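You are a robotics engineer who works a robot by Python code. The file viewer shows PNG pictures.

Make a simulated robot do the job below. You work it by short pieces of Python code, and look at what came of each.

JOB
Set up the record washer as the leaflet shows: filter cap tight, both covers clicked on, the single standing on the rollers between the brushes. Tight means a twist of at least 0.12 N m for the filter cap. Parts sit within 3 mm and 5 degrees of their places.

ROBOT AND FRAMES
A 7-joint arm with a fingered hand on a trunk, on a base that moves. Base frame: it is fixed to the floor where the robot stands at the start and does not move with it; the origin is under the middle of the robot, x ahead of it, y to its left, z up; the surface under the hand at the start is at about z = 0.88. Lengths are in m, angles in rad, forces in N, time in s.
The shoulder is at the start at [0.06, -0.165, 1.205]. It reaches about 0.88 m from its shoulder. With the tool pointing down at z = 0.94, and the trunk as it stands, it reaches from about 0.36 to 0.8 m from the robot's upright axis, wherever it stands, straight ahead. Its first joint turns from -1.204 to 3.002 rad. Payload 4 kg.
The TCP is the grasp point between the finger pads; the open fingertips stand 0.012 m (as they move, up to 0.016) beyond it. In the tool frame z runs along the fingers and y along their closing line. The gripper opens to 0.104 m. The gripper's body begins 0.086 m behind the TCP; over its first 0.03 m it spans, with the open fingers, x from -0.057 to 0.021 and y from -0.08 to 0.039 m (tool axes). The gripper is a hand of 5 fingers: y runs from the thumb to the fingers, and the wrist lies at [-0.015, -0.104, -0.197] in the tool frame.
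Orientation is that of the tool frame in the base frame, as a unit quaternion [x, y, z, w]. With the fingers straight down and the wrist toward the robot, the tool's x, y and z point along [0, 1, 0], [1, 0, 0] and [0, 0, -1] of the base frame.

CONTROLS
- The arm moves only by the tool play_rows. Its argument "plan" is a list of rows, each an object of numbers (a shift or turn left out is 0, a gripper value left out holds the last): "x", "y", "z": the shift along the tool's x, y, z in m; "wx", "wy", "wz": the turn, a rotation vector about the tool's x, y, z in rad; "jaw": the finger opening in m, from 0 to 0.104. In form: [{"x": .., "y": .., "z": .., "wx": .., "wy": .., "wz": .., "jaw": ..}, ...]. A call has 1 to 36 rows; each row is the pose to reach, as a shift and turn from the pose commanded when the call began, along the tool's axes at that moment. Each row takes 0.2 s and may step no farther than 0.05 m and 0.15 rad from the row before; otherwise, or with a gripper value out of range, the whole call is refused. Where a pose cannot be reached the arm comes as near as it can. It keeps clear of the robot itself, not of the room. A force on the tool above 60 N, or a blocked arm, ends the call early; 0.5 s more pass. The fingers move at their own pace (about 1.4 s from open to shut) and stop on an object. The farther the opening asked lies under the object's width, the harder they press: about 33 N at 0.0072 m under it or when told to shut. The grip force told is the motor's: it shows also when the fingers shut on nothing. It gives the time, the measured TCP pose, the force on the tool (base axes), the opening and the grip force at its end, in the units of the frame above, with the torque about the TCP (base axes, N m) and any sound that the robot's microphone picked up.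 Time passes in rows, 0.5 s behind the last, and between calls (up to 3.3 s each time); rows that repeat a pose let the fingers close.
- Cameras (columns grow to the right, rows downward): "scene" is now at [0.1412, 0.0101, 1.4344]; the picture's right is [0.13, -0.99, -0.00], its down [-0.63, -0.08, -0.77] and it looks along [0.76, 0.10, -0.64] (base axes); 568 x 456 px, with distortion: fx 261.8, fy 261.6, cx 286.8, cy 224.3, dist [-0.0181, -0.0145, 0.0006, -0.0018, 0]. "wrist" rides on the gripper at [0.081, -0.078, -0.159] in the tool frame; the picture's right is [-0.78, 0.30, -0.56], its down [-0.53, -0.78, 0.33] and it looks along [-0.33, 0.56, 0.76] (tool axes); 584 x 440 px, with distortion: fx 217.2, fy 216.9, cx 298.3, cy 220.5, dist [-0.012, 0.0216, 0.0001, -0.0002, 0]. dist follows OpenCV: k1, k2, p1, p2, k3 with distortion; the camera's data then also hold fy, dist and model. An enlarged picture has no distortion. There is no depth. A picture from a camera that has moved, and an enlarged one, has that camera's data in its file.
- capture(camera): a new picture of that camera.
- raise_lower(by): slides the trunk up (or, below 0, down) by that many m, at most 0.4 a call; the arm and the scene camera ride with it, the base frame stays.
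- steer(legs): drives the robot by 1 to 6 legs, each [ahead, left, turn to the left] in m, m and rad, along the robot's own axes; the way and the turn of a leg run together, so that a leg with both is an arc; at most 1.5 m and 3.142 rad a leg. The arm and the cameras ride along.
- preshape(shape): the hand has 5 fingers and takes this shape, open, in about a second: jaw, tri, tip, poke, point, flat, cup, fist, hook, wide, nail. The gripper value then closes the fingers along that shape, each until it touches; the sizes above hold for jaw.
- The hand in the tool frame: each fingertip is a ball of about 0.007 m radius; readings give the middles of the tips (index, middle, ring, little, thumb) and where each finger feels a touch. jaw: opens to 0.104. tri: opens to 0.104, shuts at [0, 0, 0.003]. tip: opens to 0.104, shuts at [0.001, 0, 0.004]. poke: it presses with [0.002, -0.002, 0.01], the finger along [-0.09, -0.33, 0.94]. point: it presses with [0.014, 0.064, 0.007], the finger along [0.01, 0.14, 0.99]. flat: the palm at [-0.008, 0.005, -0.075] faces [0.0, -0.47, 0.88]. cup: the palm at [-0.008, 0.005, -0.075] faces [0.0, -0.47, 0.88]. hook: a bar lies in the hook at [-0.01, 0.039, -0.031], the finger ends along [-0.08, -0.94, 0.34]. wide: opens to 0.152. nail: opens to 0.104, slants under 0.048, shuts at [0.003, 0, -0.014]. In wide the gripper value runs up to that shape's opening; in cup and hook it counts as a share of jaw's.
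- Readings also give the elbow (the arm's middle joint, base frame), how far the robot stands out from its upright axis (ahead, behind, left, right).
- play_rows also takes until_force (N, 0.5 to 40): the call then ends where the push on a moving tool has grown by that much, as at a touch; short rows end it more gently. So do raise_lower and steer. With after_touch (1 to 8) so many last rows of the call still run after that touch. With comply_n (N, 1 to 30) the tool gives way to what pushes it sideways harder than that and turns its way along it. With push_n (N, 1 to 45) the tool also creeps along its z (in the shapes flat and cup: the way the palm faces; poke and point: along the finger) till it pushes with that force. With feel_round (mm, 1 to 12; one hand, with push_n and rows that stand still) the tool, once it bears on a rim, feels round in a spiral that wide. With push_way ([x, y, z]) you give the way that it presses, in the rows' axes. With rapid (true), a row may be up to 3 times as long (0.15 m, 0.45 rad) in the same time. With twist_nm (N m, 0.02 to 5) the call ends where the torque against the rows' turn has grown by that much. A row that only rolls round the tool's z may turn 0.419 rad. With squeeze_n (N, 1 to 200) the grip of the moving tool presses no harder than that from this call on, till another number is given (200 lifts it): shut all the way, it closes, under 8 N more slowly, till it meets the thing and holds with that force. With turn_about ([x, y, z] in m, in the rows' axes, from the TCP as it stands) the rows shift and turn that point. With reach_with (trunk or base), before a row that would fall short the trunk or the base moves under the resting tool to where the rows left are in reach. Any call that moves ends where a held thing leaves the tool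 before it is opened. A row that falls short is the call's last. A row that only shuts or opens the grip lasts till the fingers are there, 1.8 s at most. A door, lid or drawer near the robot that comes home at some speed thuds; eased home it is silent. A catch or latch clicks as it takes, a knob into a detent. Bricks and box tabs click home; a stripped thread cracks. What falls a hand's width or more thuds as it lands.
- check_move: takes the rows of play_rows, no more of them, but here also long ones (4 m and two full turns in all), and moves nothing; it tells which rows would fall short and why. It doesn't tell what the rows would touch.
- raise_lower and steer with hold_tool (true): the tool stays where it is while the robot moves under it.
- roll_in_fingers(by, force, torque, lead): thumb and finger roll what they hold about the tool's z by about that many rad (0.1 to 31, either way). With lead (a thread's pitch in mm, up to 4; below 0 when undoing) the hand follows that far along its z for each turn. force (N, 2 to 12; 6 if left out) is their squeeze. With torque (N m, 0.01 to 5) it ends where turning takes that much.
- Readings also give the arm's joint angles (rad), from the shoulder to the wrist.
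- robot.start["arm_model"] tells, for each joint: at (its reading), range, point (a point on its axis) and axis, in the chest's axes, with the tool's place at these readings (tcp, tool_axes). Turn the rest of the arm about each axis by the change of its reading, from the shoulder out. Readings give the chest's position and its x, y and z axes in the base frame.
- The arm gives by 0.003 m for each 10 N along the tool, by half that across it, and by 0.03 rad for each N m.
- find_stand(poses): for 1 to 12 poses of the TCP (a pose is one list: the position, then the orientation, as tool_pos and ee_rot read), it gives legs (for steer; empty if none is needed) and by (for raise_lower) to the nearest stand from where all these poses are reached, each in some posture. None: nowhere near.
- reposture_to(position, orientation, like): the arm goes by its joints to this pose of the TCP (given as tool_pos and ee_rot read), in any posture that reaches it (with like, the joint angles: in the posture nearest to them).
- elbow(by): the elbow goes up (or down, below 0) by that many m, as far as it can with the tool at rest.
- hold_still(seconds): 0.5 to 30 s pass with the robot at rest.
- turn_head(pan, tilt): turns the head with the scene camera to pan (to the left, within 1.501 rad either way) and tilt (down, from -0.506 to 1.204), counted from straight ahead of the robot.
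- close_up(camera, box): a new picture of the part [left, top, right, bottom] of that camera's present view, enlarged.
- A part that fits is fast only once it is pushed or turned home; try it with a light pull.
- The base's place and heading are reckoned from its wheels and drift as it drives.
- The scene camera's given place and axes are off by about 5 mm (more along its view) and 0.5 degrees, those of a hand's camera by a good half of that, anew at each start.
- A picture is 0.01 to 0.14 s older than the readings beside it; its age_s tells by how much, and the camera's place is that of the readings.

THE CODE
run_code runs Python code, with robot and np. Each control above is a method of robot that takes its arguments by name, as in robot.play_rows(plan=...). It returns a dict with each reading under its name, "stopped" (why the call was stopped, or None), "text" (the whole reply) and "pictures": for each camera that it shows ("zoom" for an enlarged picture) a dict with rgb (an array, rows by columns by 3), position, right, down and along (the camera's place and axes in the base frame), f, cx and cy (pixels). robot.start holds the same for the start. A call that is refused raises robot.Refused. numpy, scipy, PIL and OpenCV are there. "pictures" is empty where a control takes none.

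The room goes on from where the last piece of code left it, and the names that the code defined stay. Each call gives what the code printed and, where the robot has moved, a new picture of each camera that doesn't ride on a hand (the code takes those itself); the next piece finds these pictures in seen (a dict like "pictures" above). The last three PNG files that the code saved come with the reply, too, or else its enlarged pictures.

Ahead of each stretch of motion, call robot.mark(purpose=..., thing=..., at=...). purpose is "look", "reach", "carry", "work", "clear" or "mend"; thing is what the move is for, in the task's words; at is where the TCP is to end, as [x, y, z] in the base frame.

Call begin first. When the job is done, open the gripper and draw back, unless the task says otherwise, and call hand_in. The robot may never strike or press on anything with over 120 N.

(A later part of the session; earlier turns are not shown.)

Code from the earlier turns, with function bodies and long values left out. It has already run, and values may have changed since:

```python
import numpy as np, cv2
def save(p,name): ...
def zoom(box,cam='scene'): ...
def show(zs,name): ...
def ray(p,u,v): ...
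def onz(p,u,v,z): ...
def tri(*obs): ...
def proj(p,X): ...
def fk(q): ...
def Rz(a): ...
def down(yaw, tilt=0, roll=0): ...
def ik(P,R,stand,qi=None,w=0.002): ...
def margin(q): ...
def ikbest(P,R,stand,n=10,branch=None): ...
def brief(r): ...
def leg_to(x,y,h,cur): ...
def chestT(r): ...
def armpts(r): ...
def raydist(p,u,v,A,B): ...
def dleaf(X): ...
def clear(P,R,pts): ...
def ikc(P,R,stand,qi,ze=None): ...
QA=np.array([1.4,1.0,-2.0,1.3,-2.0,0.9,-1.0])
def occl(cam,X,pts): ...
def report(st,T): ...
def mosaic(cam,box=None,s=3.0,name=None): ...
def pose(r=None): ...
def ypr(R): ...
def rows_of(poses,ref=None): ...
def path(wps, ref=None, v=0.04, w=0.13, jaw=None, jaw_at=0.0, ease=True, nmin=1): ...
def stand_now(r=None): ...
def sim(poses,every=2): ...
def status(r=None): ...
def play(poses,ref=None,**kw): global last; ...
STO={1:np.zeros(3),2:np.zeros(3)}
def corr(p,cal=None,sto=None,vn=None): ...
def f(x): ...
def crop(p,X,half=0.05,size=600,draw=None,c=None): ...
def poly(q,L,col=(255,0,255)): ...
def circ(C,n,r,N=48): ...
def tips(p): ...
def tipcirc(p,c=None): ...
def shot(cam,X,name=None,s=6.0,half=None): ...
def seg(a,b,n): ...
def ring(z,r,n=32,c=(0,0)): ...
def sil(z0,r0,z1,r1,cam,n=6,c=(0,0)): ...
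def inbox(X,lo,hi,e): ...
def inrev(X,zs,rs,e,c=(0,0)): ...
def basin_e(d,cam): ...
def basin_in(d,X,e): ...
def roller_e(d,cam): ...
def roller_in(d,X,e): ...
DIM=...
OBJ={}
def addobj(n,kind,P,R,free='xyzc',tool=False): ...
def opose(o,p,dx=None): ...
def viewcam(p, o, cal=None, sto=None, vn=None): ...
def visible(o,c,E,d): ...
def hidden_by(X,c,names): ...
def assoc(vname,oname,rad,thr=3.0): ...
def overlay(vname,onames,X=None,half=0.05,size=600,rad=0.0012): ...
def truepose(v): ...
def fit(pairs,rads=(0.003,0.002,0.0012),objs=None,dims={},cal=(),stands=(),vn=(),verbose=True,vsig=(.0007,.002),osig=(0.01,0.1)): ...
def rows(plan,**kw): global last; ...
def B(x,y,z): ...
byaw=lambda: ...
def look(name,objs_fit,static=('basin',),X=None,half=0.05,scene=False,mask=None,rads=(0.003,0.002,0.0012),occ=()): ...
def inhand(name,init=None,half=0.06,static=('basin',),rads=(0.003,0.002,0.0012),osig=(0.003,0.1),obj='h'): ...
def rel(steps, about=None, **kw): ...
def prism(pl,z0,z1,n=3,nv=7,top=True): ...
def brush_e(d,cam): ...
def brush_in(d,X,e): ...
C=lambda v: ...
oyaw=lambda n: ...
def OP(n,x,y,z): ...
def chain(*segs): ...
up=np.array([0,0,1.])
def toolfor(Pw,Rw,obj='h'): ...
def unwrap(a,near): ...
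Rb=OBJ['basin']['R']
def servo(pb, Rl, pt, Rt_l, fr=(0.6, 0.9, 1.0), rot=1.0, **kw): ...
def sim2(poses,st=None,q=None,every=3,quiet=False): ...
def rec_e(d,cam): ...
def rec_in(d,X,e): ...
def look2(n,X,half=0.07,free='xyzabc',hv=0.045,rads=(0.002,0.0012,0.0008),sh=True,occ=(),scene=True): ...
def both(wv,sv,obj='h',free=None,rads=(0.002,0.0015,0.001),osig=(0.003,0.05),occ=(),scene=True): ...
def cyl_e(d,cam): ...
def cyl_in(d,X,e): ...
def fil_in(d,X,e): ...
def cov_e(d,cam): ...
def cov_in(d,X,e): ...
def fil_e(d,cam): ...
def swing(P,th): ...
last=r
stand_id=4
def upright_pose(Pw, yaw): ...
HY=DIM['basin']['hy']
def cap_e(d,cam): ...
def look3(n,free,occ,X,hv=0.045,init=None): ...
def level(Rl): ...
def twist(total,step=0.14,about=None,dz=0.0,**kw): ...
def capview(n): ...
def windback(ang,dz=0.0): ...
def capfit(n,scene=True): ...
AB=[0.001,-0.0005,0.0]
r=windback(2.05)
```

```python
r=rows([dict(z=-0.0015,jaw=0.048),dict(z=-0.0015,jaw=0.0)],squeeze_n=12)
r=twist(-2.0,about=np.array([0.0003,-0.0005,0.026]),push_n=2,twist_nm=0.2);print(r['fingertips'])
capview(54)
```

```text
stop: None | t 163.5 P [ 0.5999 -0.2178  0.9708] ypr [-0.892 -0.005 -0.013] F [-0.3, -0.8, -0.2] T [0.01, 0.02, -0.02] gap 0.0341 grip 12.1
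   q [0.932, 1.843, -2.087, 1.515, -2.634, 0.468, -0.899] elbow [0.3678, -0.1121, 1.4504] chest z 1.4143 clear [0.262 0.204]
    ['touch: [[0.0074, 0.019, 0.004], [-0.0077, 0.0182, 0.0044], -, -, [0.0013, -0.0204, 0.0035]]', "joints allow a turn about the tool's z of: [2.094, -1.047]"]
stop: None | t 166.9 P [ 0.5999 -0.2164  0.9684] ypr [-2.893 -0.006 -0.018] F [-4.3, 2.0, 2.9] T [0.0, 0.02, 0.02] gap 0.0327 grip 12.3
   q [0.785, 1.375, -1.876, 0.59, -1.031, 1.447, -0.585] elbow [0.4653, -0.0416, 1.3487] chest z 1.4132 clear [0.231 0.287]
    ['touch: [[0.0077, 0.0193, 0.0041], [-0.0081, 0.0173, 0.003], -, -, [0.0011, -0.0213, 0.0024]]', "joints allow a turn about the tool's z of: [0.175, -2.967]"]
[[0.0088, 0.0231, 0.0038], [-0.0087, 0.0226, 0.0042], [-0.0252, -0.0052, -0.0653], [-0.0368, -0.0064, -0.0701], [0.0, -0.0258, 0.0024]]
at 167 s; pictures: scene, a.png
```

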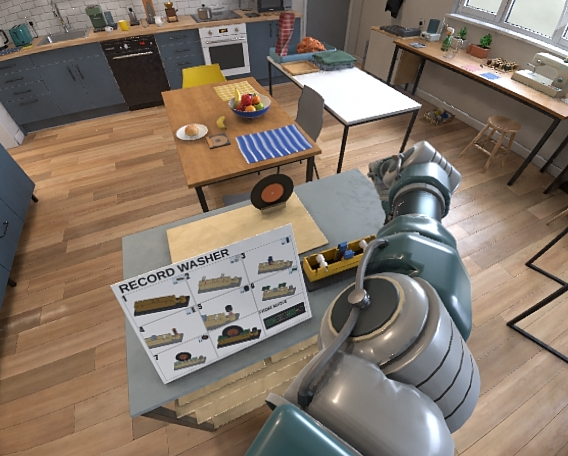

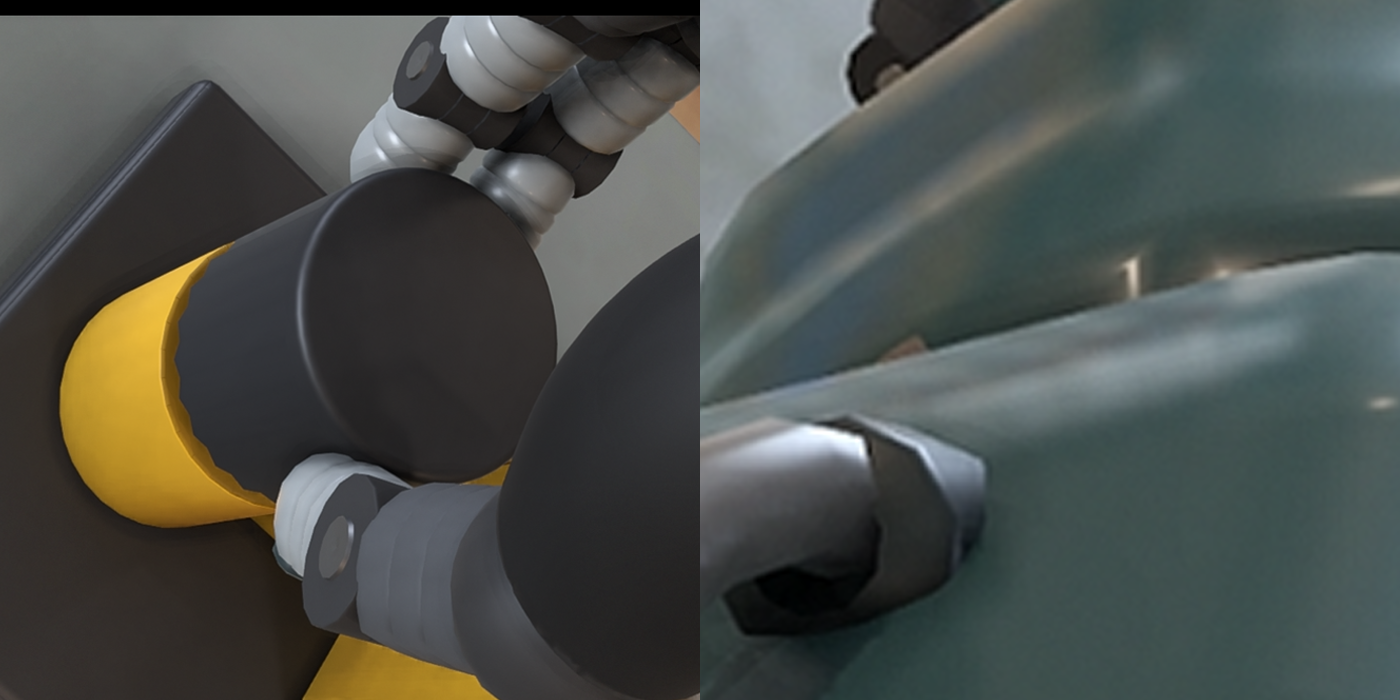

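```python
AB=[0.0005,-0.0005,0.0]
r=windback(2.0);e=capfit(55)
```

```text
stop: None | t 171.2 P [ 0.6005 -0.2201  0.97  ] ypr [-0.889 -0.011  0.012] F [-0.5, 0.4, 0.1] T [-0.06, 0.02, 0.0] gap 0.0521 grip 0.2
   q [0.831, 1.829, -2.044, 1.499, -2.712, 0.408, -0.771] elbow [0.3735, -0.1088, 1.4531] chest z 1.4145 clear [0.27  0.209]
    ["joints allow a turn about the tool's z of: [2.094, -1.047]"]
w55/cap n61 0.44; s55/cap n53 0.60
cap P [ 0.5989 -0.2198  0.9424] x [ 1.    -0.    -0.011] z [0.011 0.005 1.   ] sd [0.0002 0.0002 0.0003 0.0065 0.0062]
cap in basin [-0.0004 -0.1795 -0.0143] in tool [ 0.0028 -0.0024  0.0284]
at 171 s; pictures: scene, a.png
```

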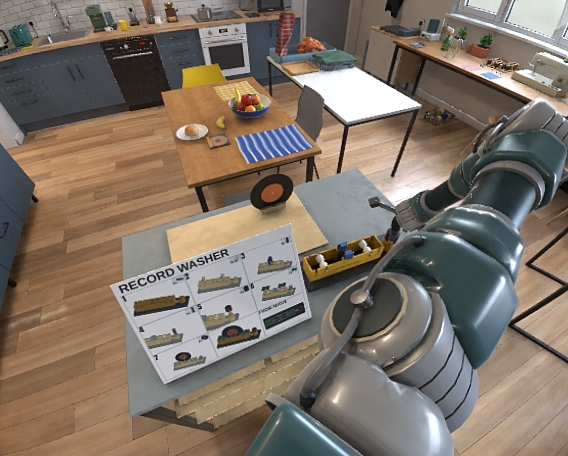

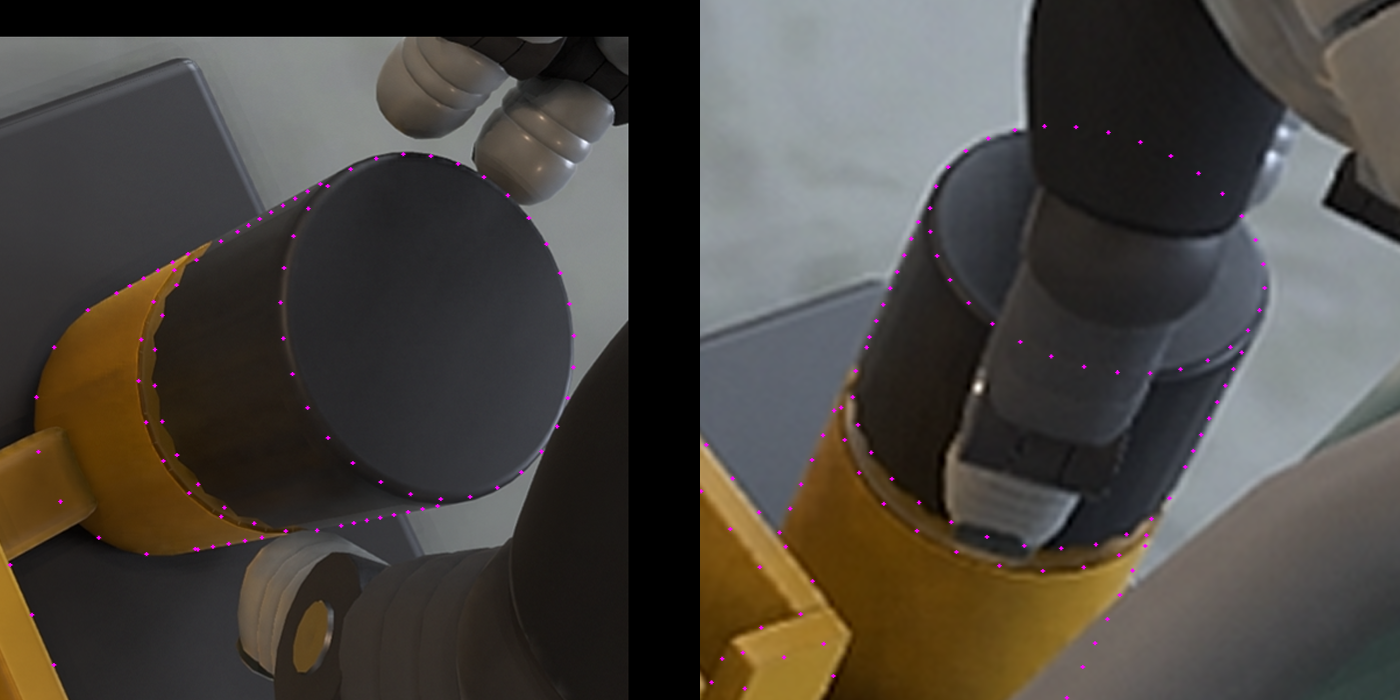

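```python
def stroke(e,total=-2.0):
    c=np.array([e[0]-0.0005,e[1]+0.0005,e[2]-0.0265])*0.7
    a=ypr(pose()[1]);d=dict(x=float(c[0]),y=float(c[1]),z=float(c[2]),wx=float(a[1]*0.7),wy=float(-a[2]*0.7))
    rows([dict(d,jaw=0.048),dict(d,jaw=0.0)],squeeze_n=12)
    n=15;ab=np.array([0.0005,-0.0005,0.0265])
    return rel([(np.array([-0.0008,0.0003,0])*(i+1)/n,[0,0,total*(i+1)/n]) for i in range(n)],about=ab,push_n=2,twist_nm=0.2)
r=stroke(e)
if r['stopped'] is None:
    r=windback(2.0);e=capfit(56)
else: capview(56)
```

```text
stop: None | t 173.3 P [ 0.6014 -0.2164  0.9676] ypr [-0.886  0.004  0.005] F [1.8, -0.9, 0.6] T [0.03, 0.01, -0.01] gap 0.0354 grip 12.2
   q [0.84, 1.826, -2.049, 1.513, -2.735, 0.442, -0.752] elbow [0.3765, -0.11, 1.455] chest z 1.4145 clear [0.264 0.203]
    ['touch: [[0.008, 0.019, 0.0037], [-0.008, 0.0188, 0.0038], -, -, [0.0001, -0.0206, 0.0026]]', "joints allow a turn about the tool's z of: [2.094, -1.047]"]
stop: None | t 176.8 P [ 0.6001 -0.2158  0.9674] ypr [-2.888  0.004  0.001] F [1.2, -3.5, 1.3] T [-0.01, -0.06, -0.01] gap 0.0347 grip 12.1
   q [0.73, 1.388, -1.768, 0.63, -1.107, 1.445, -0.538] elbow [0.4626, -0.0456, 1.3513] chest z 1.4137 clear [0.234 0.282]
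    ['touch: [[0.0079, 0.0177, 0.0039], [-0.0074, 0.0184, 0.0035], -, -, [0.0005, -0.0218, 0.0027]]', "joints allow a turn about the tool's z of: [0.175, -2.094]"]
stop: None | t 180.9 P [ 0.6    -0.2161  0.9675] ypr [-0.894 -0.003 -0.009] F [0.4, 0.0, -0.7] T [0.0, -0.01, -0.02] gap 0.0523 grip 0.1
   q [0.689, 1.81, -1.936, 1.515, -2.71, 0.435, -0.733] elbow [0.3841, -0.1013, 1.4558] chest z 1.412 clear [0.261 0.202]
    ["joints allow a turn about the tool's z of: [2.094, -1.047]"]
w56/cap n60 0.54; s56/cap n40 0.54
cap P [ 0.5992 -0.2198  0.9409] x [ 1.     0.    -0.015] z [ 0.015 -0.015  1.   ] sd [0.0002 0.0002 0.0003 0.0069 0.0063]
cap in basin [-0.0001 -0.1795 -0.0158] in tool [0.0007 0.0013 0.0271]
at 181 s; pictures: scene, a.png
```

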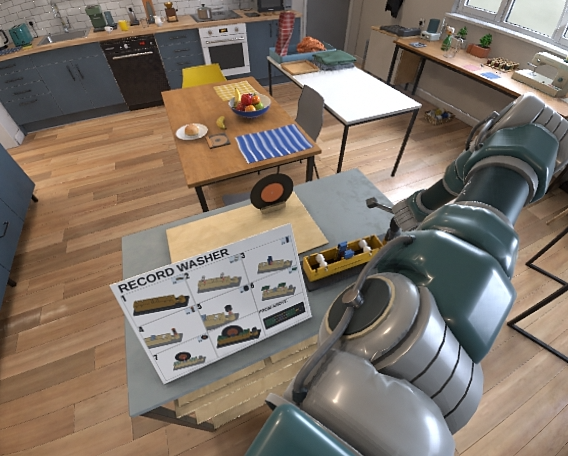

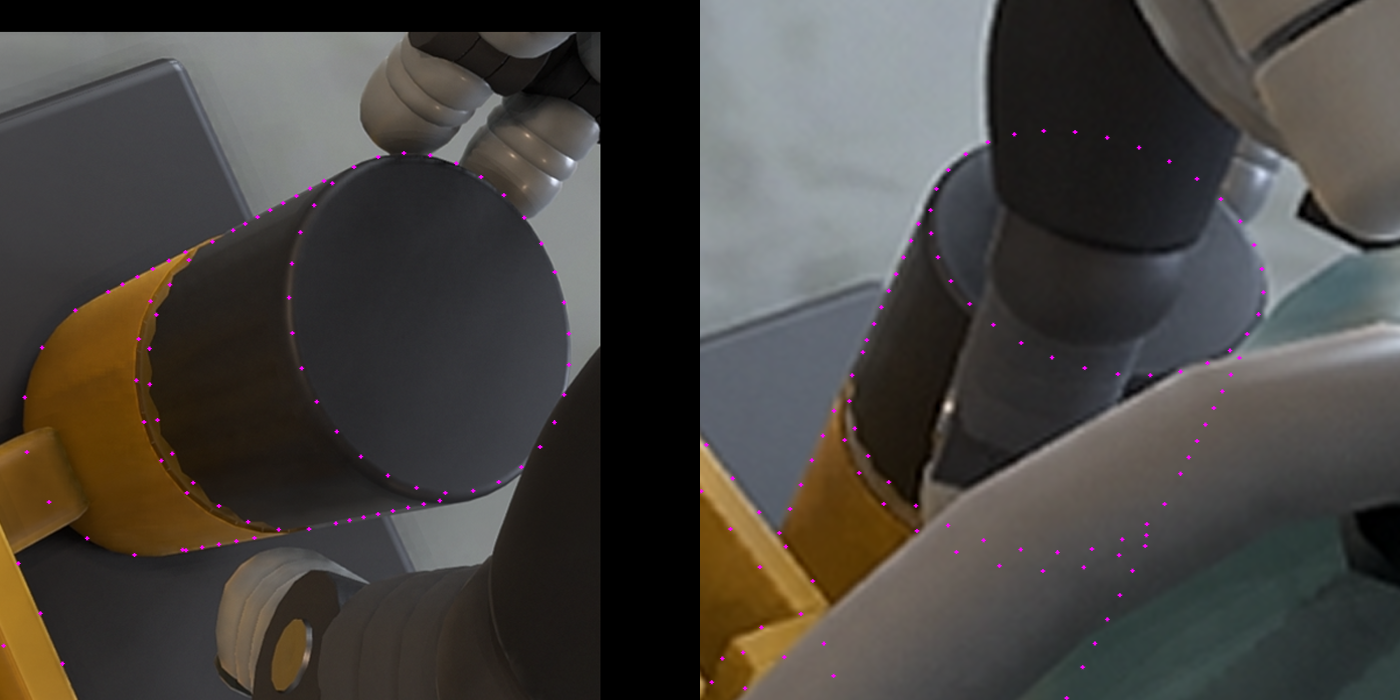

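```python
r=stroke(e)
if r['stopped'] is None:
    r=windback(2.0);e=capfit(57,scene=False)
else: capview(57)
```

```text
stop: None | t 182.6 P [ 0.6011 -0.2174  0.9659] ypr [-0.89   0.002 -0.007] F [-1.2, 1.8, -0.4] T [0.0, 0.0, 0.01] gap 0.0352 grip 12.0
   q [0.7, 1.806, -1.948, 1.511, -2.733, 0.435, -0.709] elbow [0.3872, -0.1033, 1.4552] chest z 1.412 clear [0.261 0.203]
    ['touch: [[0.0074, 0.0192, 0.0045], [-0.0078, 0.0194, 0.0027], -, -, [-0.0008, -0.0215, 0.0032]]', "joints allow a turn about the tool's z of: [2.094, -1.047]"]
stop: None | t 186.0 P [ 0.6009 -0.217   0.9633] ypr [-2.892 -0.004 -0.008] F [-0.4, -1.7, 2.5] T [-0.03, 0.01, 0.04] gap 0.0348 grip 11.9
   q [0.641, 1.382, -1.639, 0.606, -1.136, 1.461, -0.552] elbow [0.4608, -0.0439, 1.3406] chest z 1.4114 clear [0.232 0.286]
    ['touch: [[0.0073, 0.0185, 0.0035], [-0.0085, 0.0188, 0.0035], -, -, [-0.0004, -0.0215, 0.003]]', "joints allow a turn about the tool's z of: [0.175, -2.094]"]
stop: None | t 189.5 P [ 0.6003 -0.2184  0.9644] ypr [-0.886 -0.006  0.008] F [-0.4, 0.1, -0.5] T [0.01, 0.01, -0.01] gap 0.0516 grip 0.1
   q [0.56, 1.794, -1.864, 1.504, -2.812, 0.4, -0.581] elbow [0.3951, -0.0949, 1.4565] chest z 1.4126 clear [0.267 0.206]
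    ["joints allow a turn about the tool's z of: [2.094, 0.0]"]
w57/cap n59 0.65
cap P [ 0.5989 -0.2196  0.9403] x [ 1.     0.    -0.022] z [ 0.022 -0.017  1.   ] sd [0.0002 0.0004 0.0006 0.0077 0.0073]
cap in basin [-0.0004 -0.1793 -0.0164] in tool [ 0.0006 -0.0012  0.024 ]
at 189 s; pictures: scene, a.png
```

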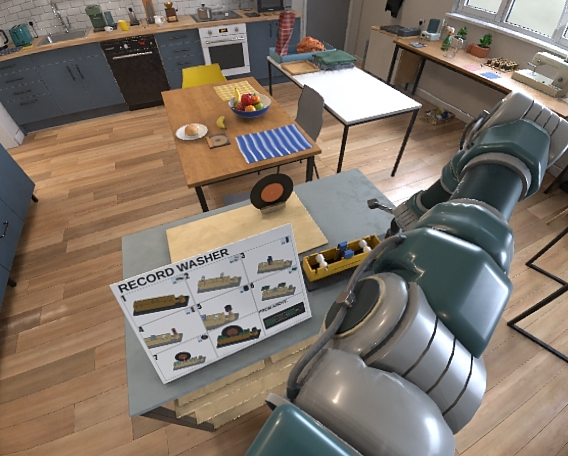

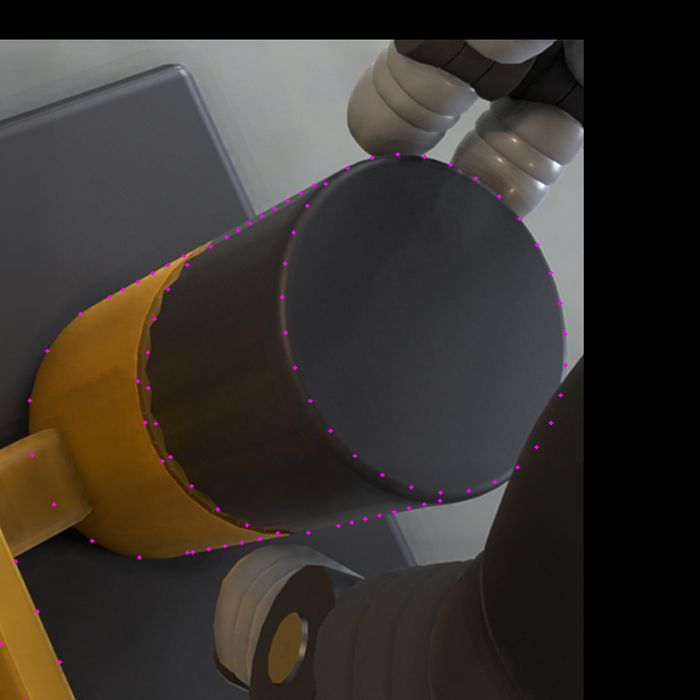

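```python
r=stroke(e)
if r['stopped'] is None:
    r=windback(1.8);e=capfit(58,scene=False)
else: capview(58)
```

```text
stop: None | t 190.8 P [ 0.6004 -0.2154  0.9669] ypr [-0.887 -0.001  0.003] F [-0.4, 0.1, 0.4] T [0.0, 0.03, -0.03] gap 0.0362 grip 12.4
   q [0.614, 1.799, -1.894, 1.511, -2.779, 0.417, -0.634] elbow [0.3914, -0.0972, 1.4562] chest z 1.4138 clear [0.264 0.202]
    ['touch: [[0.0062, 0.02, 0.0037], [-0.0058, 0.0206, 0.0034], -, -, [0.0001, -0.0195, 0.0038]]', "joints allow a turn about the tool's z of: [2.094, 0.0]"]
stop: None | t 194.2 P [ 0.6012 -0.2161  0.9655] ypr [-2.891 -0.003 -0.002] F [1.7, -1.1, 2.1] T [0.0, -0.01, 0.03] gap 0.0342 grip 12.0
   q [0.583, 1.388, -1.546, 0.623, -1.178, 1.466, -0.534] elbow [0.4589, -0.0464, 1.3431] chest z 1.4132 clear [0.233 0.284]
    ['touch: [[0.0063, 0.0205, 0.0037], [-0.0057, 0.0195, 0.0043], -, -, [0.0005, -0.0206, 0.0021]]', "joints allow a turn about the tool's z of: [0.175, -2.094]"]
stop: None | t 197.5 P [ 0.599  -0.2148  0.9638] ypr [-1.088 -0.003 -0.003] F [-0.1, 0.1, 0.1] T [0.02, -0.03, 0.05] gap 0.0521 grip 0.1
   q [0.426, 1.772, -1.705, 1.51, -2.512, 0.513, -0.675] elbow [0.4061, -0.0886, 1.4537] chest z 1.4123 clear [0.246 0.209]
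    ["joints allow a turn about the tool's z of: [1.92, -0.175]"]
w58/cap n59 0.70
cap P [ 0.5992 -0.2197  0.9388] x [ 1.    0.   -0.02] z [ 0.02  -0.024  1.   ] sd [0.0002 0.0004 0.0006 0.0078 0.0075]
cap in basin [-0.0001 -0.1793 -0.0179] in tool [0.0002 0.0018 0.0256]
at 197 s; pictures: scene, a.png
```

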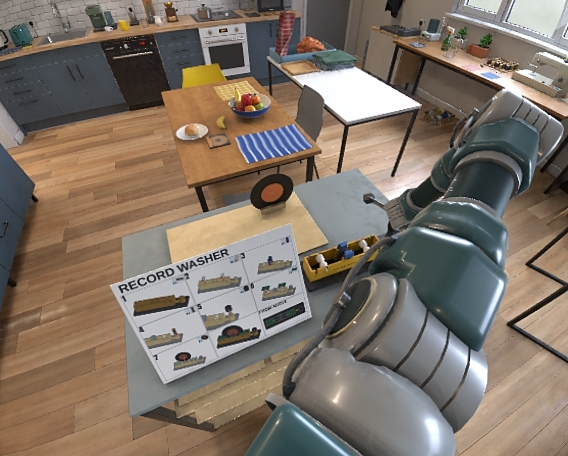

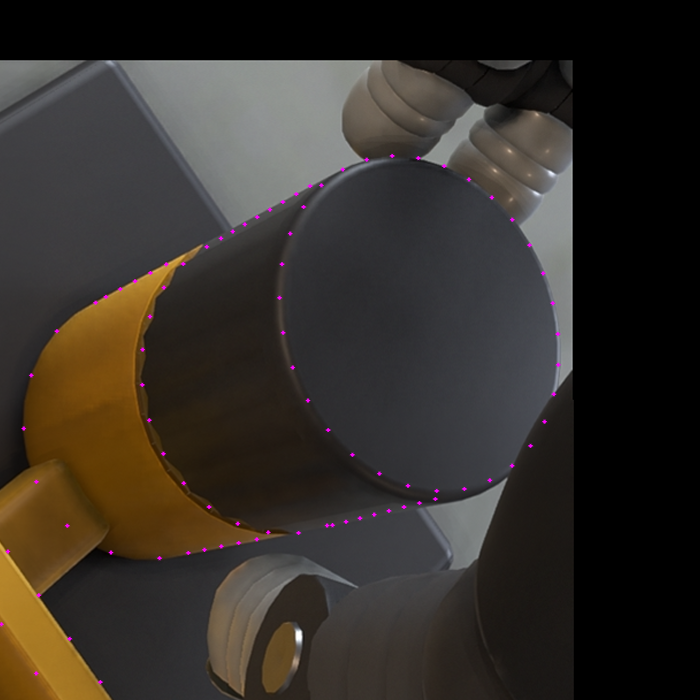

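```python
r=stroke(e,-1.8)
if r['stopped'] is None:
    r=windback(1.8);e=capfit(59,scene=False)
else: capview(59);print(r['text'])
```

```text
stop: None | t 199.3 P [ 0.5987 -0.2176  0.9647] ypr [-1.088  0.005  0.003] F [-0.8, -0.2, -0.5] T [-0.01, 0.05, 0.01] gap 0.0349 grip 12.6
   q [0.429, 1.772, -1.71, 1.506, -2.529, 0.51, -0.658] elbow [0.4061, -0.0886, 1.4537] chest z 1.4123 clear [0.248 0.211]
    ['touch: [[0.008, 0.0189, 0.0035], [-0.0075, 0.0182, 0.0029], -, -, [0.0008, -0.0209, 0.0029]]', "joints allow a turn about the tool's z of: [1.92, -0.175]"]
stop: None | t 202.7 P [ 0.6015 -0.215   0.963 ] ypr [-2.888  0.004 -0.005] F [-2.0, 3.6, 2.0] T [0.01, 0.02, -0.02] gap 0.0349 grip 12.1
   q [0.506, 1.361, -1.421, 0.578, -1.232, 1.494, -0.55] elbow [0.4558, -0.0456, 1.3358] chest z 1.4134 clear [0.228 0.283]
    ['touch: [[0.0069, 0.0188, 0.0026], [-0.0092, 0.0177, 0.0039], -, -, [0.0008, -0.0213, 0.0028]]', "joints allow a turn about the tool's z of: [0.175, -1.92]"]
stop: None | t 206.6 P [ 0.5993 -0.2161  0.9612] ypr [-1.086 -0.001 -0.012] F [-0.2, 0.5, -0.1] T [0.02, -0.02, 0.03] gap 0.0519 grip 0.1
   q [0.316, 1.763, -1.621, 1.499, -2.512, 0.499, -0.653] elbow [0.413, -0.0879, 1.4563] chest z 1.4124 clear [0.247 0.209]
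    ["joints allow a turn about the tool's z of: [1.92, -0.175]"]
w59/cap n59 0.40
cap P [ 0.5995 -0.219   0.9382] x [ 1.     0.001 -0.007] z [ 0.007 -0.037  0.999] sd [0.0002 0.0004 0.0005 0.0073 0.0069]
cap in basin [ 0.0003 -0.1786 -0.0185] in tool [0.0035 0.0006 0.0244]
at 207 s; pictures: scene, a.png
```

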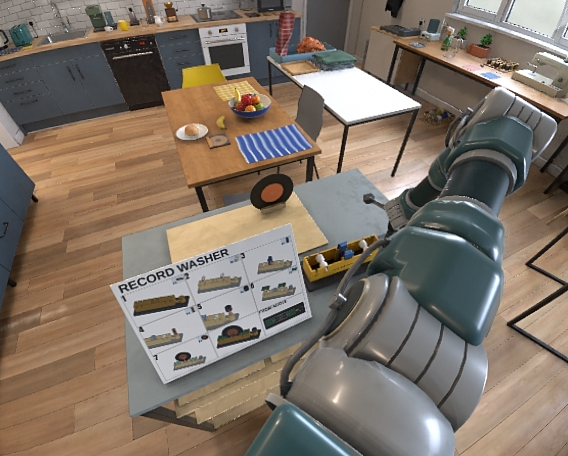

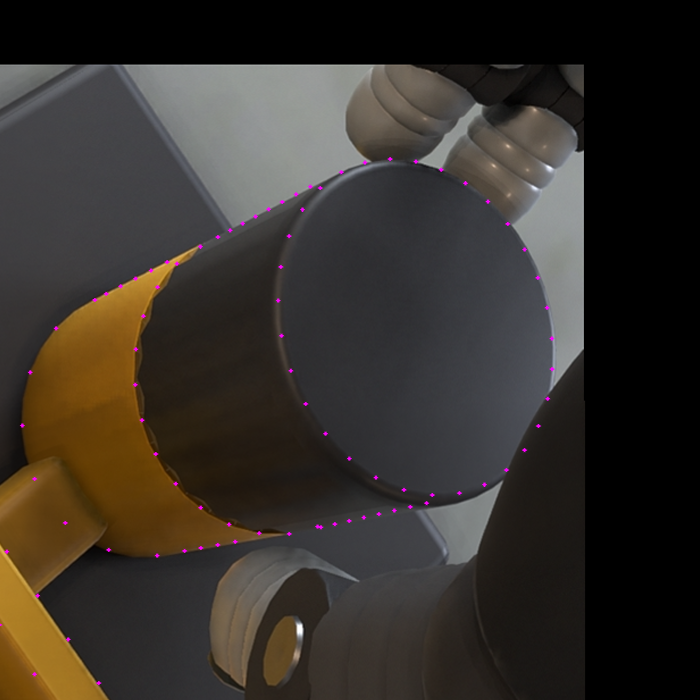

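```python
OBJ['cap'].update(P=B(0,HY,-0.018),R=np.eye(3),free='z')
Pt,Rt=truepose('w59');e=Rt.T@(OBJ['cap']['P']-Pt);print(e)
r=stroke(e,-1.8)
if r['stopped'] is None:
    r=windback(1.8);e=capfit(60,scene=False)
else: capview(60);print(r['text'])
```

```text
[0.0027 0.0015 0.0239]
stop: None | t 208.3 P [ 0.6019 -0.2156  0.9631] ypr [-1.086 -0.004  0.001] F [-0.9, 1.8, 1.1] T [0.01, 0.0, 0.0] gap 0.0345 grip 11.9
   q [0.321, 1.765, -1.625, 1.496, -2.522, 0.487, -0.639] elbow [0.4104, -0.0888, 1.4598] chest z 1.4124 clear [0.248 0.21 ]
    ['touch: [[0.0054, 0.0188, 0.0037], [-0.0072, 0.0188, 0.0028], -, -, [0.0, -0.0212, 0.0031]]', "joints allow a turn about the tool's z of: [1.92, -0.175]"]
stop: stopped in row 15: the torque grew by the amount asked; the commanded pose is now the measured one | t 212.1 P [ 0.6015 -0.217   0.9623] ypr [-2.886 -0.006  0.011] F [-0.1, -1.0, 1.8] T [-0.03, -0.02, 0.21] gap 0.0338 grip 11.6
   q [0.435, 1.381, -1.318, 0.627, -1.274, 1.478, -0.517] elbow [0.4518, -0.0488, 1.3411] chest z 1.4119 clear [0.233 0.281]
    ['touch: [[0.0067, 0.0186, 0.0037], [-0.0075, 0.0182, 0.0036], -, -, [-0.0011, -0.0206, 0.0028]]', "joints allow a turn about the tool's z of: [0.175, -1.92]", 'stopped in row 15: the torque grew by the amount asked; the commanded pose is now the measured one']
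t: 212.1
tool_pos: [0.6015, -0.217, 0.9623]
ee_rot: [0.791, -0.611, 0.006, 0.001]
wrist_force: [-0.1, -1.0, 1.8]
wrist_torque: [-0.03, -0.02, 0.21]
finger_gap: 0.0338
finger_force: 11.6
shape: tri
fingertips: [[0.0086, 0.0222, 0.0036], [-0.0092, 0.0246, 0.0029], [-0.0251, -0.0043, -0.065], [-0.037, -0.0055, -0.071], [-0.0018, -0.0265, 0.0024]]
touch: [[0.0067, 0.0186, 0.0037], [-0.0075, 0.0182, 0.0036], -, -, [-0.0011, -0.0206, 0.0028]]
joint angles: [0.435, 1.381, -1.318, 0.627, -1.274, 1.478, -0.517]
elbow: [0.4518, -0.0488, 1.3411]
joints allow a turn about the tool's z of: [0.175, -1.92]
trunk travel left (down, up): [-0.908, 0.002]
robot x, y, heading: [0.0897, 0.2985, 0.606]
stands out: [0.293, 0.24, 0.24, 0.794]
chest position: [0.0953, 0.295, 1.4119]
chest axes: [[0.8223, 0.569, -0.0005], [-0.569, 0.8223, 0.005], [0.0033, -0.0038, 1.0]]
head pan, tilt: [-0.948, 0.85]
stopped in row 15: the torque grew by the amount asked; the commanded pose is now the measured one
at 212 s; pictures: scene, a.png
```

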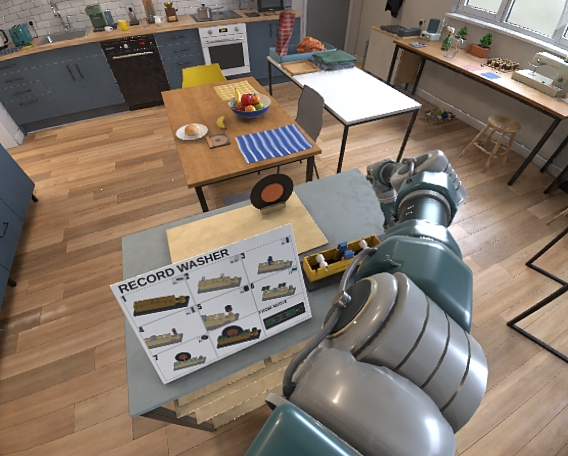

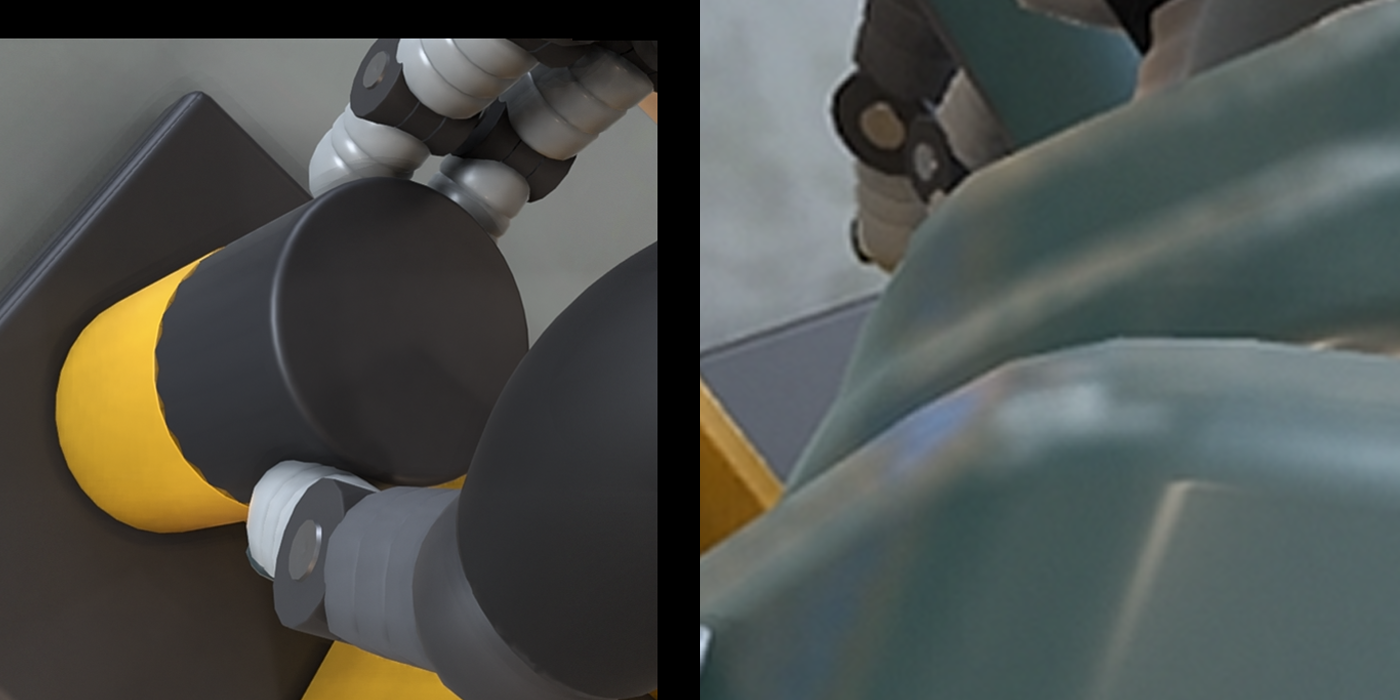

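```python
r=robot.hold_still(seconds=0.5);last=r;status(r)
KY=DIM['cov']['ky']
g_c1=OP('c1',0,KY,0.012);g_c2=OP('c2',0,KY,0.012);print(g_c1,g_c2)
aK=(0.066-np.pi/2,0,0);P0=pose()[0];a_now=unwrap(ypr(pose()[1]),-2.9)
for name,g in(('c1',g_c1),('c2',g_c2)):
    print(name)
    sim2(chain([(P0+0.045*up,a_now),([0.69,-0.1,1.04],(-2.2,0,0)),([0.745,0.05,1.02],aK),(g+0.05*up,aK),(g,aK)]),every=4)
```

```text
stop: None | t 212.6 P [ 0.6014 -0.2167  0.9623] ypr [-2.882 -0.005  0.009] F [-1.8, 0.7, 1.6] T [-0.03, 0.01, 0.24] gap 0.034 grip 11.6
   q [0.435, 1.379, -1.318, 0.621, -1.274, 1.48, -0.52] elbow [0.4514, -0.0481, 1.3395] chest z 1.4119 clear [0.233 0.281]
    ['mean force: [-0.22, 0.32, 1.68]', 'touch: [[0.0078, 0.0196, 0.0041], [-0.007, 0.0188, 0.0022], -, -, [-0.0001, -0.0191, 0.0032]]']
[0.7363 0.2635 0.9101] [0.7443 0.1438 0.9102]
c1
0 [ 0.601 -0.217  0.982] e0.0000 [ 0.45  1.43 -1.31  0.69 -1.28  1.5  -0.5 ] [ 0.45 -0.06  1.35] m0.51 [0.245 0.282]
4 [ 0.659 -0.147  1.037] e0.0000 [ 0.61  1.52 -1.19  1.07 -1.66  1.6  -0.52] [ 0.45 -0.07  1.39] m0.40 [0.212 0.21 ]
8 [ 0.712 -0.059  1.038] e0.0000 [ 0.71  1.44 -1.15  1.28 -1.98  1.62 -0.69] [ 0.46 -0.06  1.37] m0.39 [0.139 0.135]
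12 [0.745 0.052 1.02 ] e0.0000 [ 0.78  1.29 -1.17  1.42 -2.22  1.61 -0.83] [ 0.49 -0.02  1.34] m0.40 [0.08  0.078]
16 [0.739 0.208 0.993] e0.0000 [ 0.89  0.95 -1.2   1.33 -2.3   1.8  -0.67] [0.53 0.07 1.28] m0.20 [0.052 0.078]
20 [0.736 0.264 0.91 ] e0.0000 [ 0.86  0.7  -1.25  1.03 -2.36  1.68 -0.65] [0.52 0.14 1.24] m0.33 [-0.008  0.082]
   worst e,margin,clear [ 0.     0.189 -0.008  0.071] end q [ 0.86  0.7  -1.25  1.03 -2.36  1.68 -0.65] elbow [0.52 0.14 1.24]
c2
0 [ 0.601 -0.217  0.982] e0.0000 [ 0.45  1.43 -1.31  0.69 -1.28  1.5  -0.5 ] [ 0.45 -0.06  1.35] m0.51 [0.245 0.282]
4 [ 0.66  -0.146  1.037] e0.0000 [ 0.61  1.52 -1.19  1.07 -1.66  1.6  -0.52] [ 0.45 -0.07  1.39] m0.40 [0.211 0.21 ]
8 [ 0.713 -0.057  1.038] e0.0000 [ 0.72  1.44 -1.15  1.29 -1.98  1.62 -0.69] [ 0.46 -0.06  1.37] m0.39 [0.138 0.133]
12 [0.745 0.057 1.018] e0.0000 [ 0.79  1.28 -1.17  1.42 -2.22  1.61 -0.82] [ 0.49 -0.02  1.34] m0.39 [0.078 0.077]
16 [0.744 0.144 0.923] e0.0000 [ 0.77  0.97 -1.22  1.18 -2.32  1.58 -0.72] [0.51 0.06 1.27] m0.43 [0.007 0.077]
17 [0.744 0.144 0.91 ] e0.0000 [ 0.76  0.95 -1.23  1.14 -2.32  1.55 -0.73] [0.51 0.06 1.26] m0.46 [-0.003  0.081]
   worst e,margin,clear [ 0.     0.333 -0.003  0.074] end q [ 0.76  0.95 -1.23  1.14 -2.32  1.55 -0.73] elbow [0.51 0.06 1.26]
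at 213 s; pictures: scene
```

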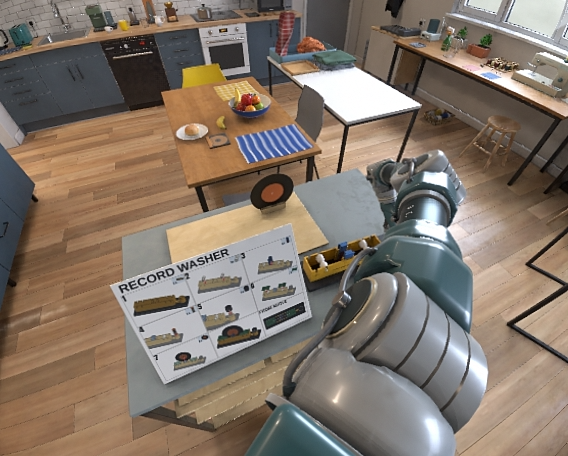

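```python
st=stand_now();print(st)
for yaw,tilt in((-1.5,0),(-1.75,0),(-2.0,0),(-1.75,-0.1)):
    q,e,pts=ikc(g_c1,down(yaw,tilt),st,QA);print(yaw,tilt,'e%.4f'%e,q.round(2),pts[3].round(2),'m%.2f'%margin(q),np.round(clear(g_c1,down(yaw,tilt),pts),3))
aK=(-1.8,0,0)
qg,e,pts=ikc(g_c1,down(*aK),st,QA)
# follow up from the grasp to the hover
q=qg
for z in np.linspace(0,0.09,6): q,e,pts=ik(g_c1+z*up,down(*aK),st,q,w=0.0005)
qh=q;print('hover',qh.round(2),pts[3])
# whole job of cover 1 from there
Pl=B(0,0.13-KY,0.015);aL=(aK[0]-np.pi+byaw()-0.066,0,0);print(Pl,aL)
p=path([(g_c1+0.06*up,aK),([0.76,0.08,1.03],(-2.4,0,0)),([0.70,-0.02,1.05],(-3.6,0,0)),([0.62,0.03,1.03],(-4.7,0,0)),(Pl+0.03*up,aL),(Pl,aL)],ref=(g_c1,down(*aK)))
print(len(p));q=sim2(p,q=qg,every=2)
```

```text
(0.095, 0.2955, 0.606, 1.4119)
-1.5 0 e0.0000 [ 1.28  0.66 -2.13  1.03 -1.77  1.37 -0.49] [0.56 0.18 1.32] m0.44 [0.034 0.082]
-1.75 0 e0.0000 [ 1.25  0.6  -2.12  0.87 -1.6   1.43 -0.42] [0.56 0.2  1.31] m0.44 [0.04  0.107]
-2.0 0 e0.0000 [ 1.22  0.54 -2.12  0.67 -1.43  1.49 -0.36] [0.56 0.22 1.3 ] m0.45 [0.04  0.127]
-1.75 -0.1 e0.0000 [ 1.28  0.68 -2.12  0.97 -1.59  1.34 -0.4 ] [0.56 0.18 1.32] m0.45 [0.047 0.099]
hover [ 1.45  0.74 -2.12  1.12 -1.59  1.58 -0.33] [0.5717 0.1637 1.3723]
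[0.5945 0.071  0.9717] (np.float64(-4.991266552700841), 0, 0)
30
0 [0.736 0.264 0.929] e0.0000 [ 1.29  0.63 -2.11  0.91 -1.58  1.47 -0.38] [0.56 0.19 1.33] m0.46 [0.055 0.108]
2 [0.74  0.237 0.993] e0.0000 [ 1.41  0.78 -2.07  1.09 -1.6   1.59 -0.33] [0.57 0.15 1.36] m0.42 [0.102 0.086]
4 [0.751 0.164 1.014] e0.0000 [ 1.44  0.92 -2.06  1.04 -1.54  1.63 -0.33] [0.56 0.1  1.37] m0.38 [0.121 0.084]
6 [0.759 0.093 1.027] e0.0000 [ 1.42  0.99 -2.04  0.88 -1.46  1.67 -0.34] [0.55 0.08 1.37] m0.33 [0.129 0.091]
8 [0.758 0.056 1.035] e0.0000 [ 1.38  1.   -2.01  0.7  -1.35  1.73 -0.3 ] [0.55 0.08 1.37] m0.28 [0.135 0.101]
10 [0.748 0.026 1.041] e0.0000 [ 1.34  1.03 -1.97  0.58 -1.25  1.78 -0.21] [0.55 0.07 1.36] m0.22 [0.142 0.106]
12 [0.733 0.002 1.046] e0.0000 [ 1.3   1.08 -1.94  0.52 -1.14  1.82 -0.08] [0.54 0.05 1.36] m0.19 [0.153 0.109]
14 [ 0.717 -0.014  1.049] e0.0000 [ 1.27  1.16 -1.9   0.54 -1.03  1.81  0.1 ] [0.53 0.03 1.36] m0.19 [0.171 0.11 ]
16 [ 0.701 -0.02   1.05 ] e0.0000 [ 1.26  1.26 -1.87  0.64 -0.92  1.76  0.32] [ 0.51 -0.    1.37] m0.24 [0.194 0.108]
18 [ 0.685 -0.017  1.049] e0.0000 [ 1.24  1.38 -1.85  0.79 -0.8   1.65  0.56] [ 0.49 -0.03  1.38] m0.35 [0.216 0.102]
20 [ 0.667 -0.008  1.046] e0.0000 [ 1.24  1.51 -1.85  0.98 -0.71  1.49  0.79] [ 0.46 -0.06  1.39] m0.52 [0.227 0.095]
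22 [0.648 0.005 1.041] e0.0000 [ 1.22  1.63 -1.86  1.18 -0.63  1.28  0.99] [ 0.43 -0.09  1.41] m0.70 [0.222 0.08 ]
24 [0.628 0.022 1.034] e0.0000 [ 1.18  1.73 -1.87  1.39 -0.57  1.03  1.18] [ 0.4  -0.11  1.42] m0.70 [0.203 0.06 ]
26 [0.607 0.048 1.023] e0.0000 [ 1.15  1.81 -1.9   1.6  -0.54  0.74  1.37] [ 0.38 -0.12  1.43] m0.67 [0.175 0.035]
28 [0.595 0.071 0.985] e0.0000 [ 1.15  1.77 -2.02  1.67 -0.43  0.5   1.36] [ 0.39 -0.11  1.42] m0.54 [0.145 0.027]
29 [0.595 0.071 0.972] e0.0000 [ 1.18  1.74 -2.08  1.64 -0.36  0.49  1.29] [ 0.39 -0.11  1.42] m0.49 [0.143 0.033]
   worst e,margin,clear [0.    0.186 0.055 0.02 ] end q [ 1.18  1.74 -2.08  1.64 -0.36  0.49  1.29] elbow [ 0.39 -0.11  1.42]
at 213 s; pictures: none, as the robot has not moved
```

```python
aK=(-1.65,0,0)
qg,e,pts=ikc(g_c1,down(*aK),st,QA);print(qg.round(2),np.round(clear(g_c1,down(*aK),pts),3))
q=qg
for z in np.linspace(0,0.1,6): q,e,pts=ik(g_c1+z*up,down(*aK),st,q,w=0.0005)
qh=q;Ph=g_c1+0.1*up
qs,e,pts=ik(P0+0.06*up,down(*a_now),st,np.array(last['joint angles']),w=0.0005)
Cc=np.array([st[0],st[1],st[3]]);Rc=Rz(st[2])
for f in np.linspace(0,1,11):
    q=qs+(qh-qs)*f;p,R,pts=fk(q);p=Rc@p+Cc;R=Rc@R;pts=pts@Rc.T+Cc
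    print(round(f,1),p.round(3),ypr(R).round(2),np.round(clear(p,R,pts),3))
def to_odo(P,R):
    so=STO[stand_id];b=np.r_[last['robot x, y, heading'][:2],0]
    return b+Rz(-so[2])@(np.array(P)-b-np.r_[so[:2],0]),Rz(-so[2])@R
print(to_odo(Ph,down(*aK))[0])
```

```text
[ 1.27  0.63 -2.13  0.94 -1.66  1.4  -0.44] [0.038 0.097]
0.0 [ 0.601 -0.217  1.022] [-2.88 -0.    0.01] [0.271 0.287]
0.1 [ 0.606 -0.17   0.987] [-2.8   0.02 -0.06] [0.23  0.243]
0.2 [ 0.614 -0.12   0.96 ] [-2.69  0.04 -0.11] [0.185 0.197]
0.3 [ 0.625 -0.067  0.94 ] [-2.58  0.04 -0.16] [0.139 0.154]
0.4 [ 0.638 -0.014  0.929] [-2.46  0.03 -0.19] [0.095 0.118]
0.5 [0.652 0.038 0.926] [-2.33  0.02 -0.2 ] [0.059 0.088]
0.6 [0.668 0.089 0.93 ] [-2.19  0.   -0.2 ] [0.043 0.069]
0.7 [0.685 0.138 0.94 ] [-2.06 -0.01 -0.17] [0.053 0.069]
0.8 [0.702 0.183 0.958] [-1.92 -0.02 -0.13] [0.07  0.075]
0.9 [0.719 0.225 0.981] [-1.78 -0.02 -0.07] [0.086 0.077]
1.0 [0.736 0.264 1.01 ] [-1.65  0.   -0.  ] [0.103 0.075]
[0.7361 0.2684 1.0101]
at 213 s; pictures: none, as the robot has not moved
```

```python
robot.mark(purpose='clear',thing='filter cap',at=(P0+0.045*up).round(4).tolist())
r=rel([([0,0,0],None,0.052),([0,0,0.002],None,0.052),([0,0,0.02],None,0.052),([0,0,0.045],None,0.052)])
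OBJ['cap'].update(P=B(0,HY,-0.019),free='xyz');e=capfit(61,scene=False)
robot.mark(purpose='reach',thing='left cover',at=g_c1.round(4).tolist())
ref=truepose('w61')
pl=path([([0.69,-0.1,1.05],(-2.3,0,0)),([0.745,0.08,1.04],(-1.8,0,0)),(g_c1+0.1*up,aK)],ref=ref,jaw=0.034)
q=sim2(pl,quiet=True)
r=play(pl,ref)
r=robot.elbow(by=0.08);last=r;status(r)
m=shot('wrist',[OP('c1',0,0.04,0),OP('c2',0,0.0,0),last['tool_pos']],'w62',half=0.05)
fit([('w62','c1'),('w62','c2')],objs=[],vn=['w62'],rads=(0.004,0.002,0.0012),vsig=(.001,.002))
save(m,'b.png')
```

```text
stop: None | t 215.6 P [ 0.5996 -0.2174  1.006 ] ypr [-2.888 -0.005  0.009] F [-0.4, 0.0, -0.8] T [-0.02, 0.0, 0.01] gap 0.0513 grip 0.1
   q [0.445, 1.522, -1.306, 0.805, -1.269, 1.508, -0.459] elbow [0.4441, -0.0652, 1.3856] chest z 1.4119 clear [0.265 0.286]
    ["joints allow a turn about the tool's z of: [0.349, -2.094]"]
w61/cap n59 0.39
cap P [ 0.6003 -0.2209  0.9392] x [1. 0. 0.] z [0. 0. 1.] sd [0.0003 0.0002 0.0006]
cap in basin [ 0.001  -0.1805 -0.0174] in tool [ 0.0004 -0.0016  0.0664]
   worst e,margin,clear [0.    0.083 0.062 0.067] end q [ 0.98  0.81 -1.21  1.22 -2.23  1.92 -0.53] elbow [0.54 0.12 1.28]
stop: None | t 219.2 P [0.7343 0.2683 1.0111] ypr [-1.641 -0.     0.004] F [0.6, 0.8, 0.3] T [-0.02, 0.02, -0.01] gap 0.0347 grip 0.1
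   q [1.002, 0.826, -1.251, 1.257, -2.208, 1.92, -0.506] elbow [0.5405, 0.1245, 1.2884] chest z 1.4143 clear [0.066 0.073]
    ["joints allow a turn about the tool's z of: [3.665, -2.269]"]
stop: None | t 220.8 P [0.734  0.2691 1.0121] ypr [-1.641 -0.002  0.004] F [-0.5, -0.9, -0.4] T [-0.01, 0.02, -0.01] gap 0.0347 grip 0.0
   q [1.431, 0.815, -1.988, 1.264, -1.77, 1.639, -0.377] elbow [0.5676, 0.143, 1.37] chest z 1.4131 clear [0.098 0.072]
w62/c1 n110 0.29; w62/c2 n115 0.59
vn w62 [ 0.0001 -0.0012 -0.0009 -0.0004  0.0007  0.0006]
at 221 s; pictures: scene, a.png, b.png
```

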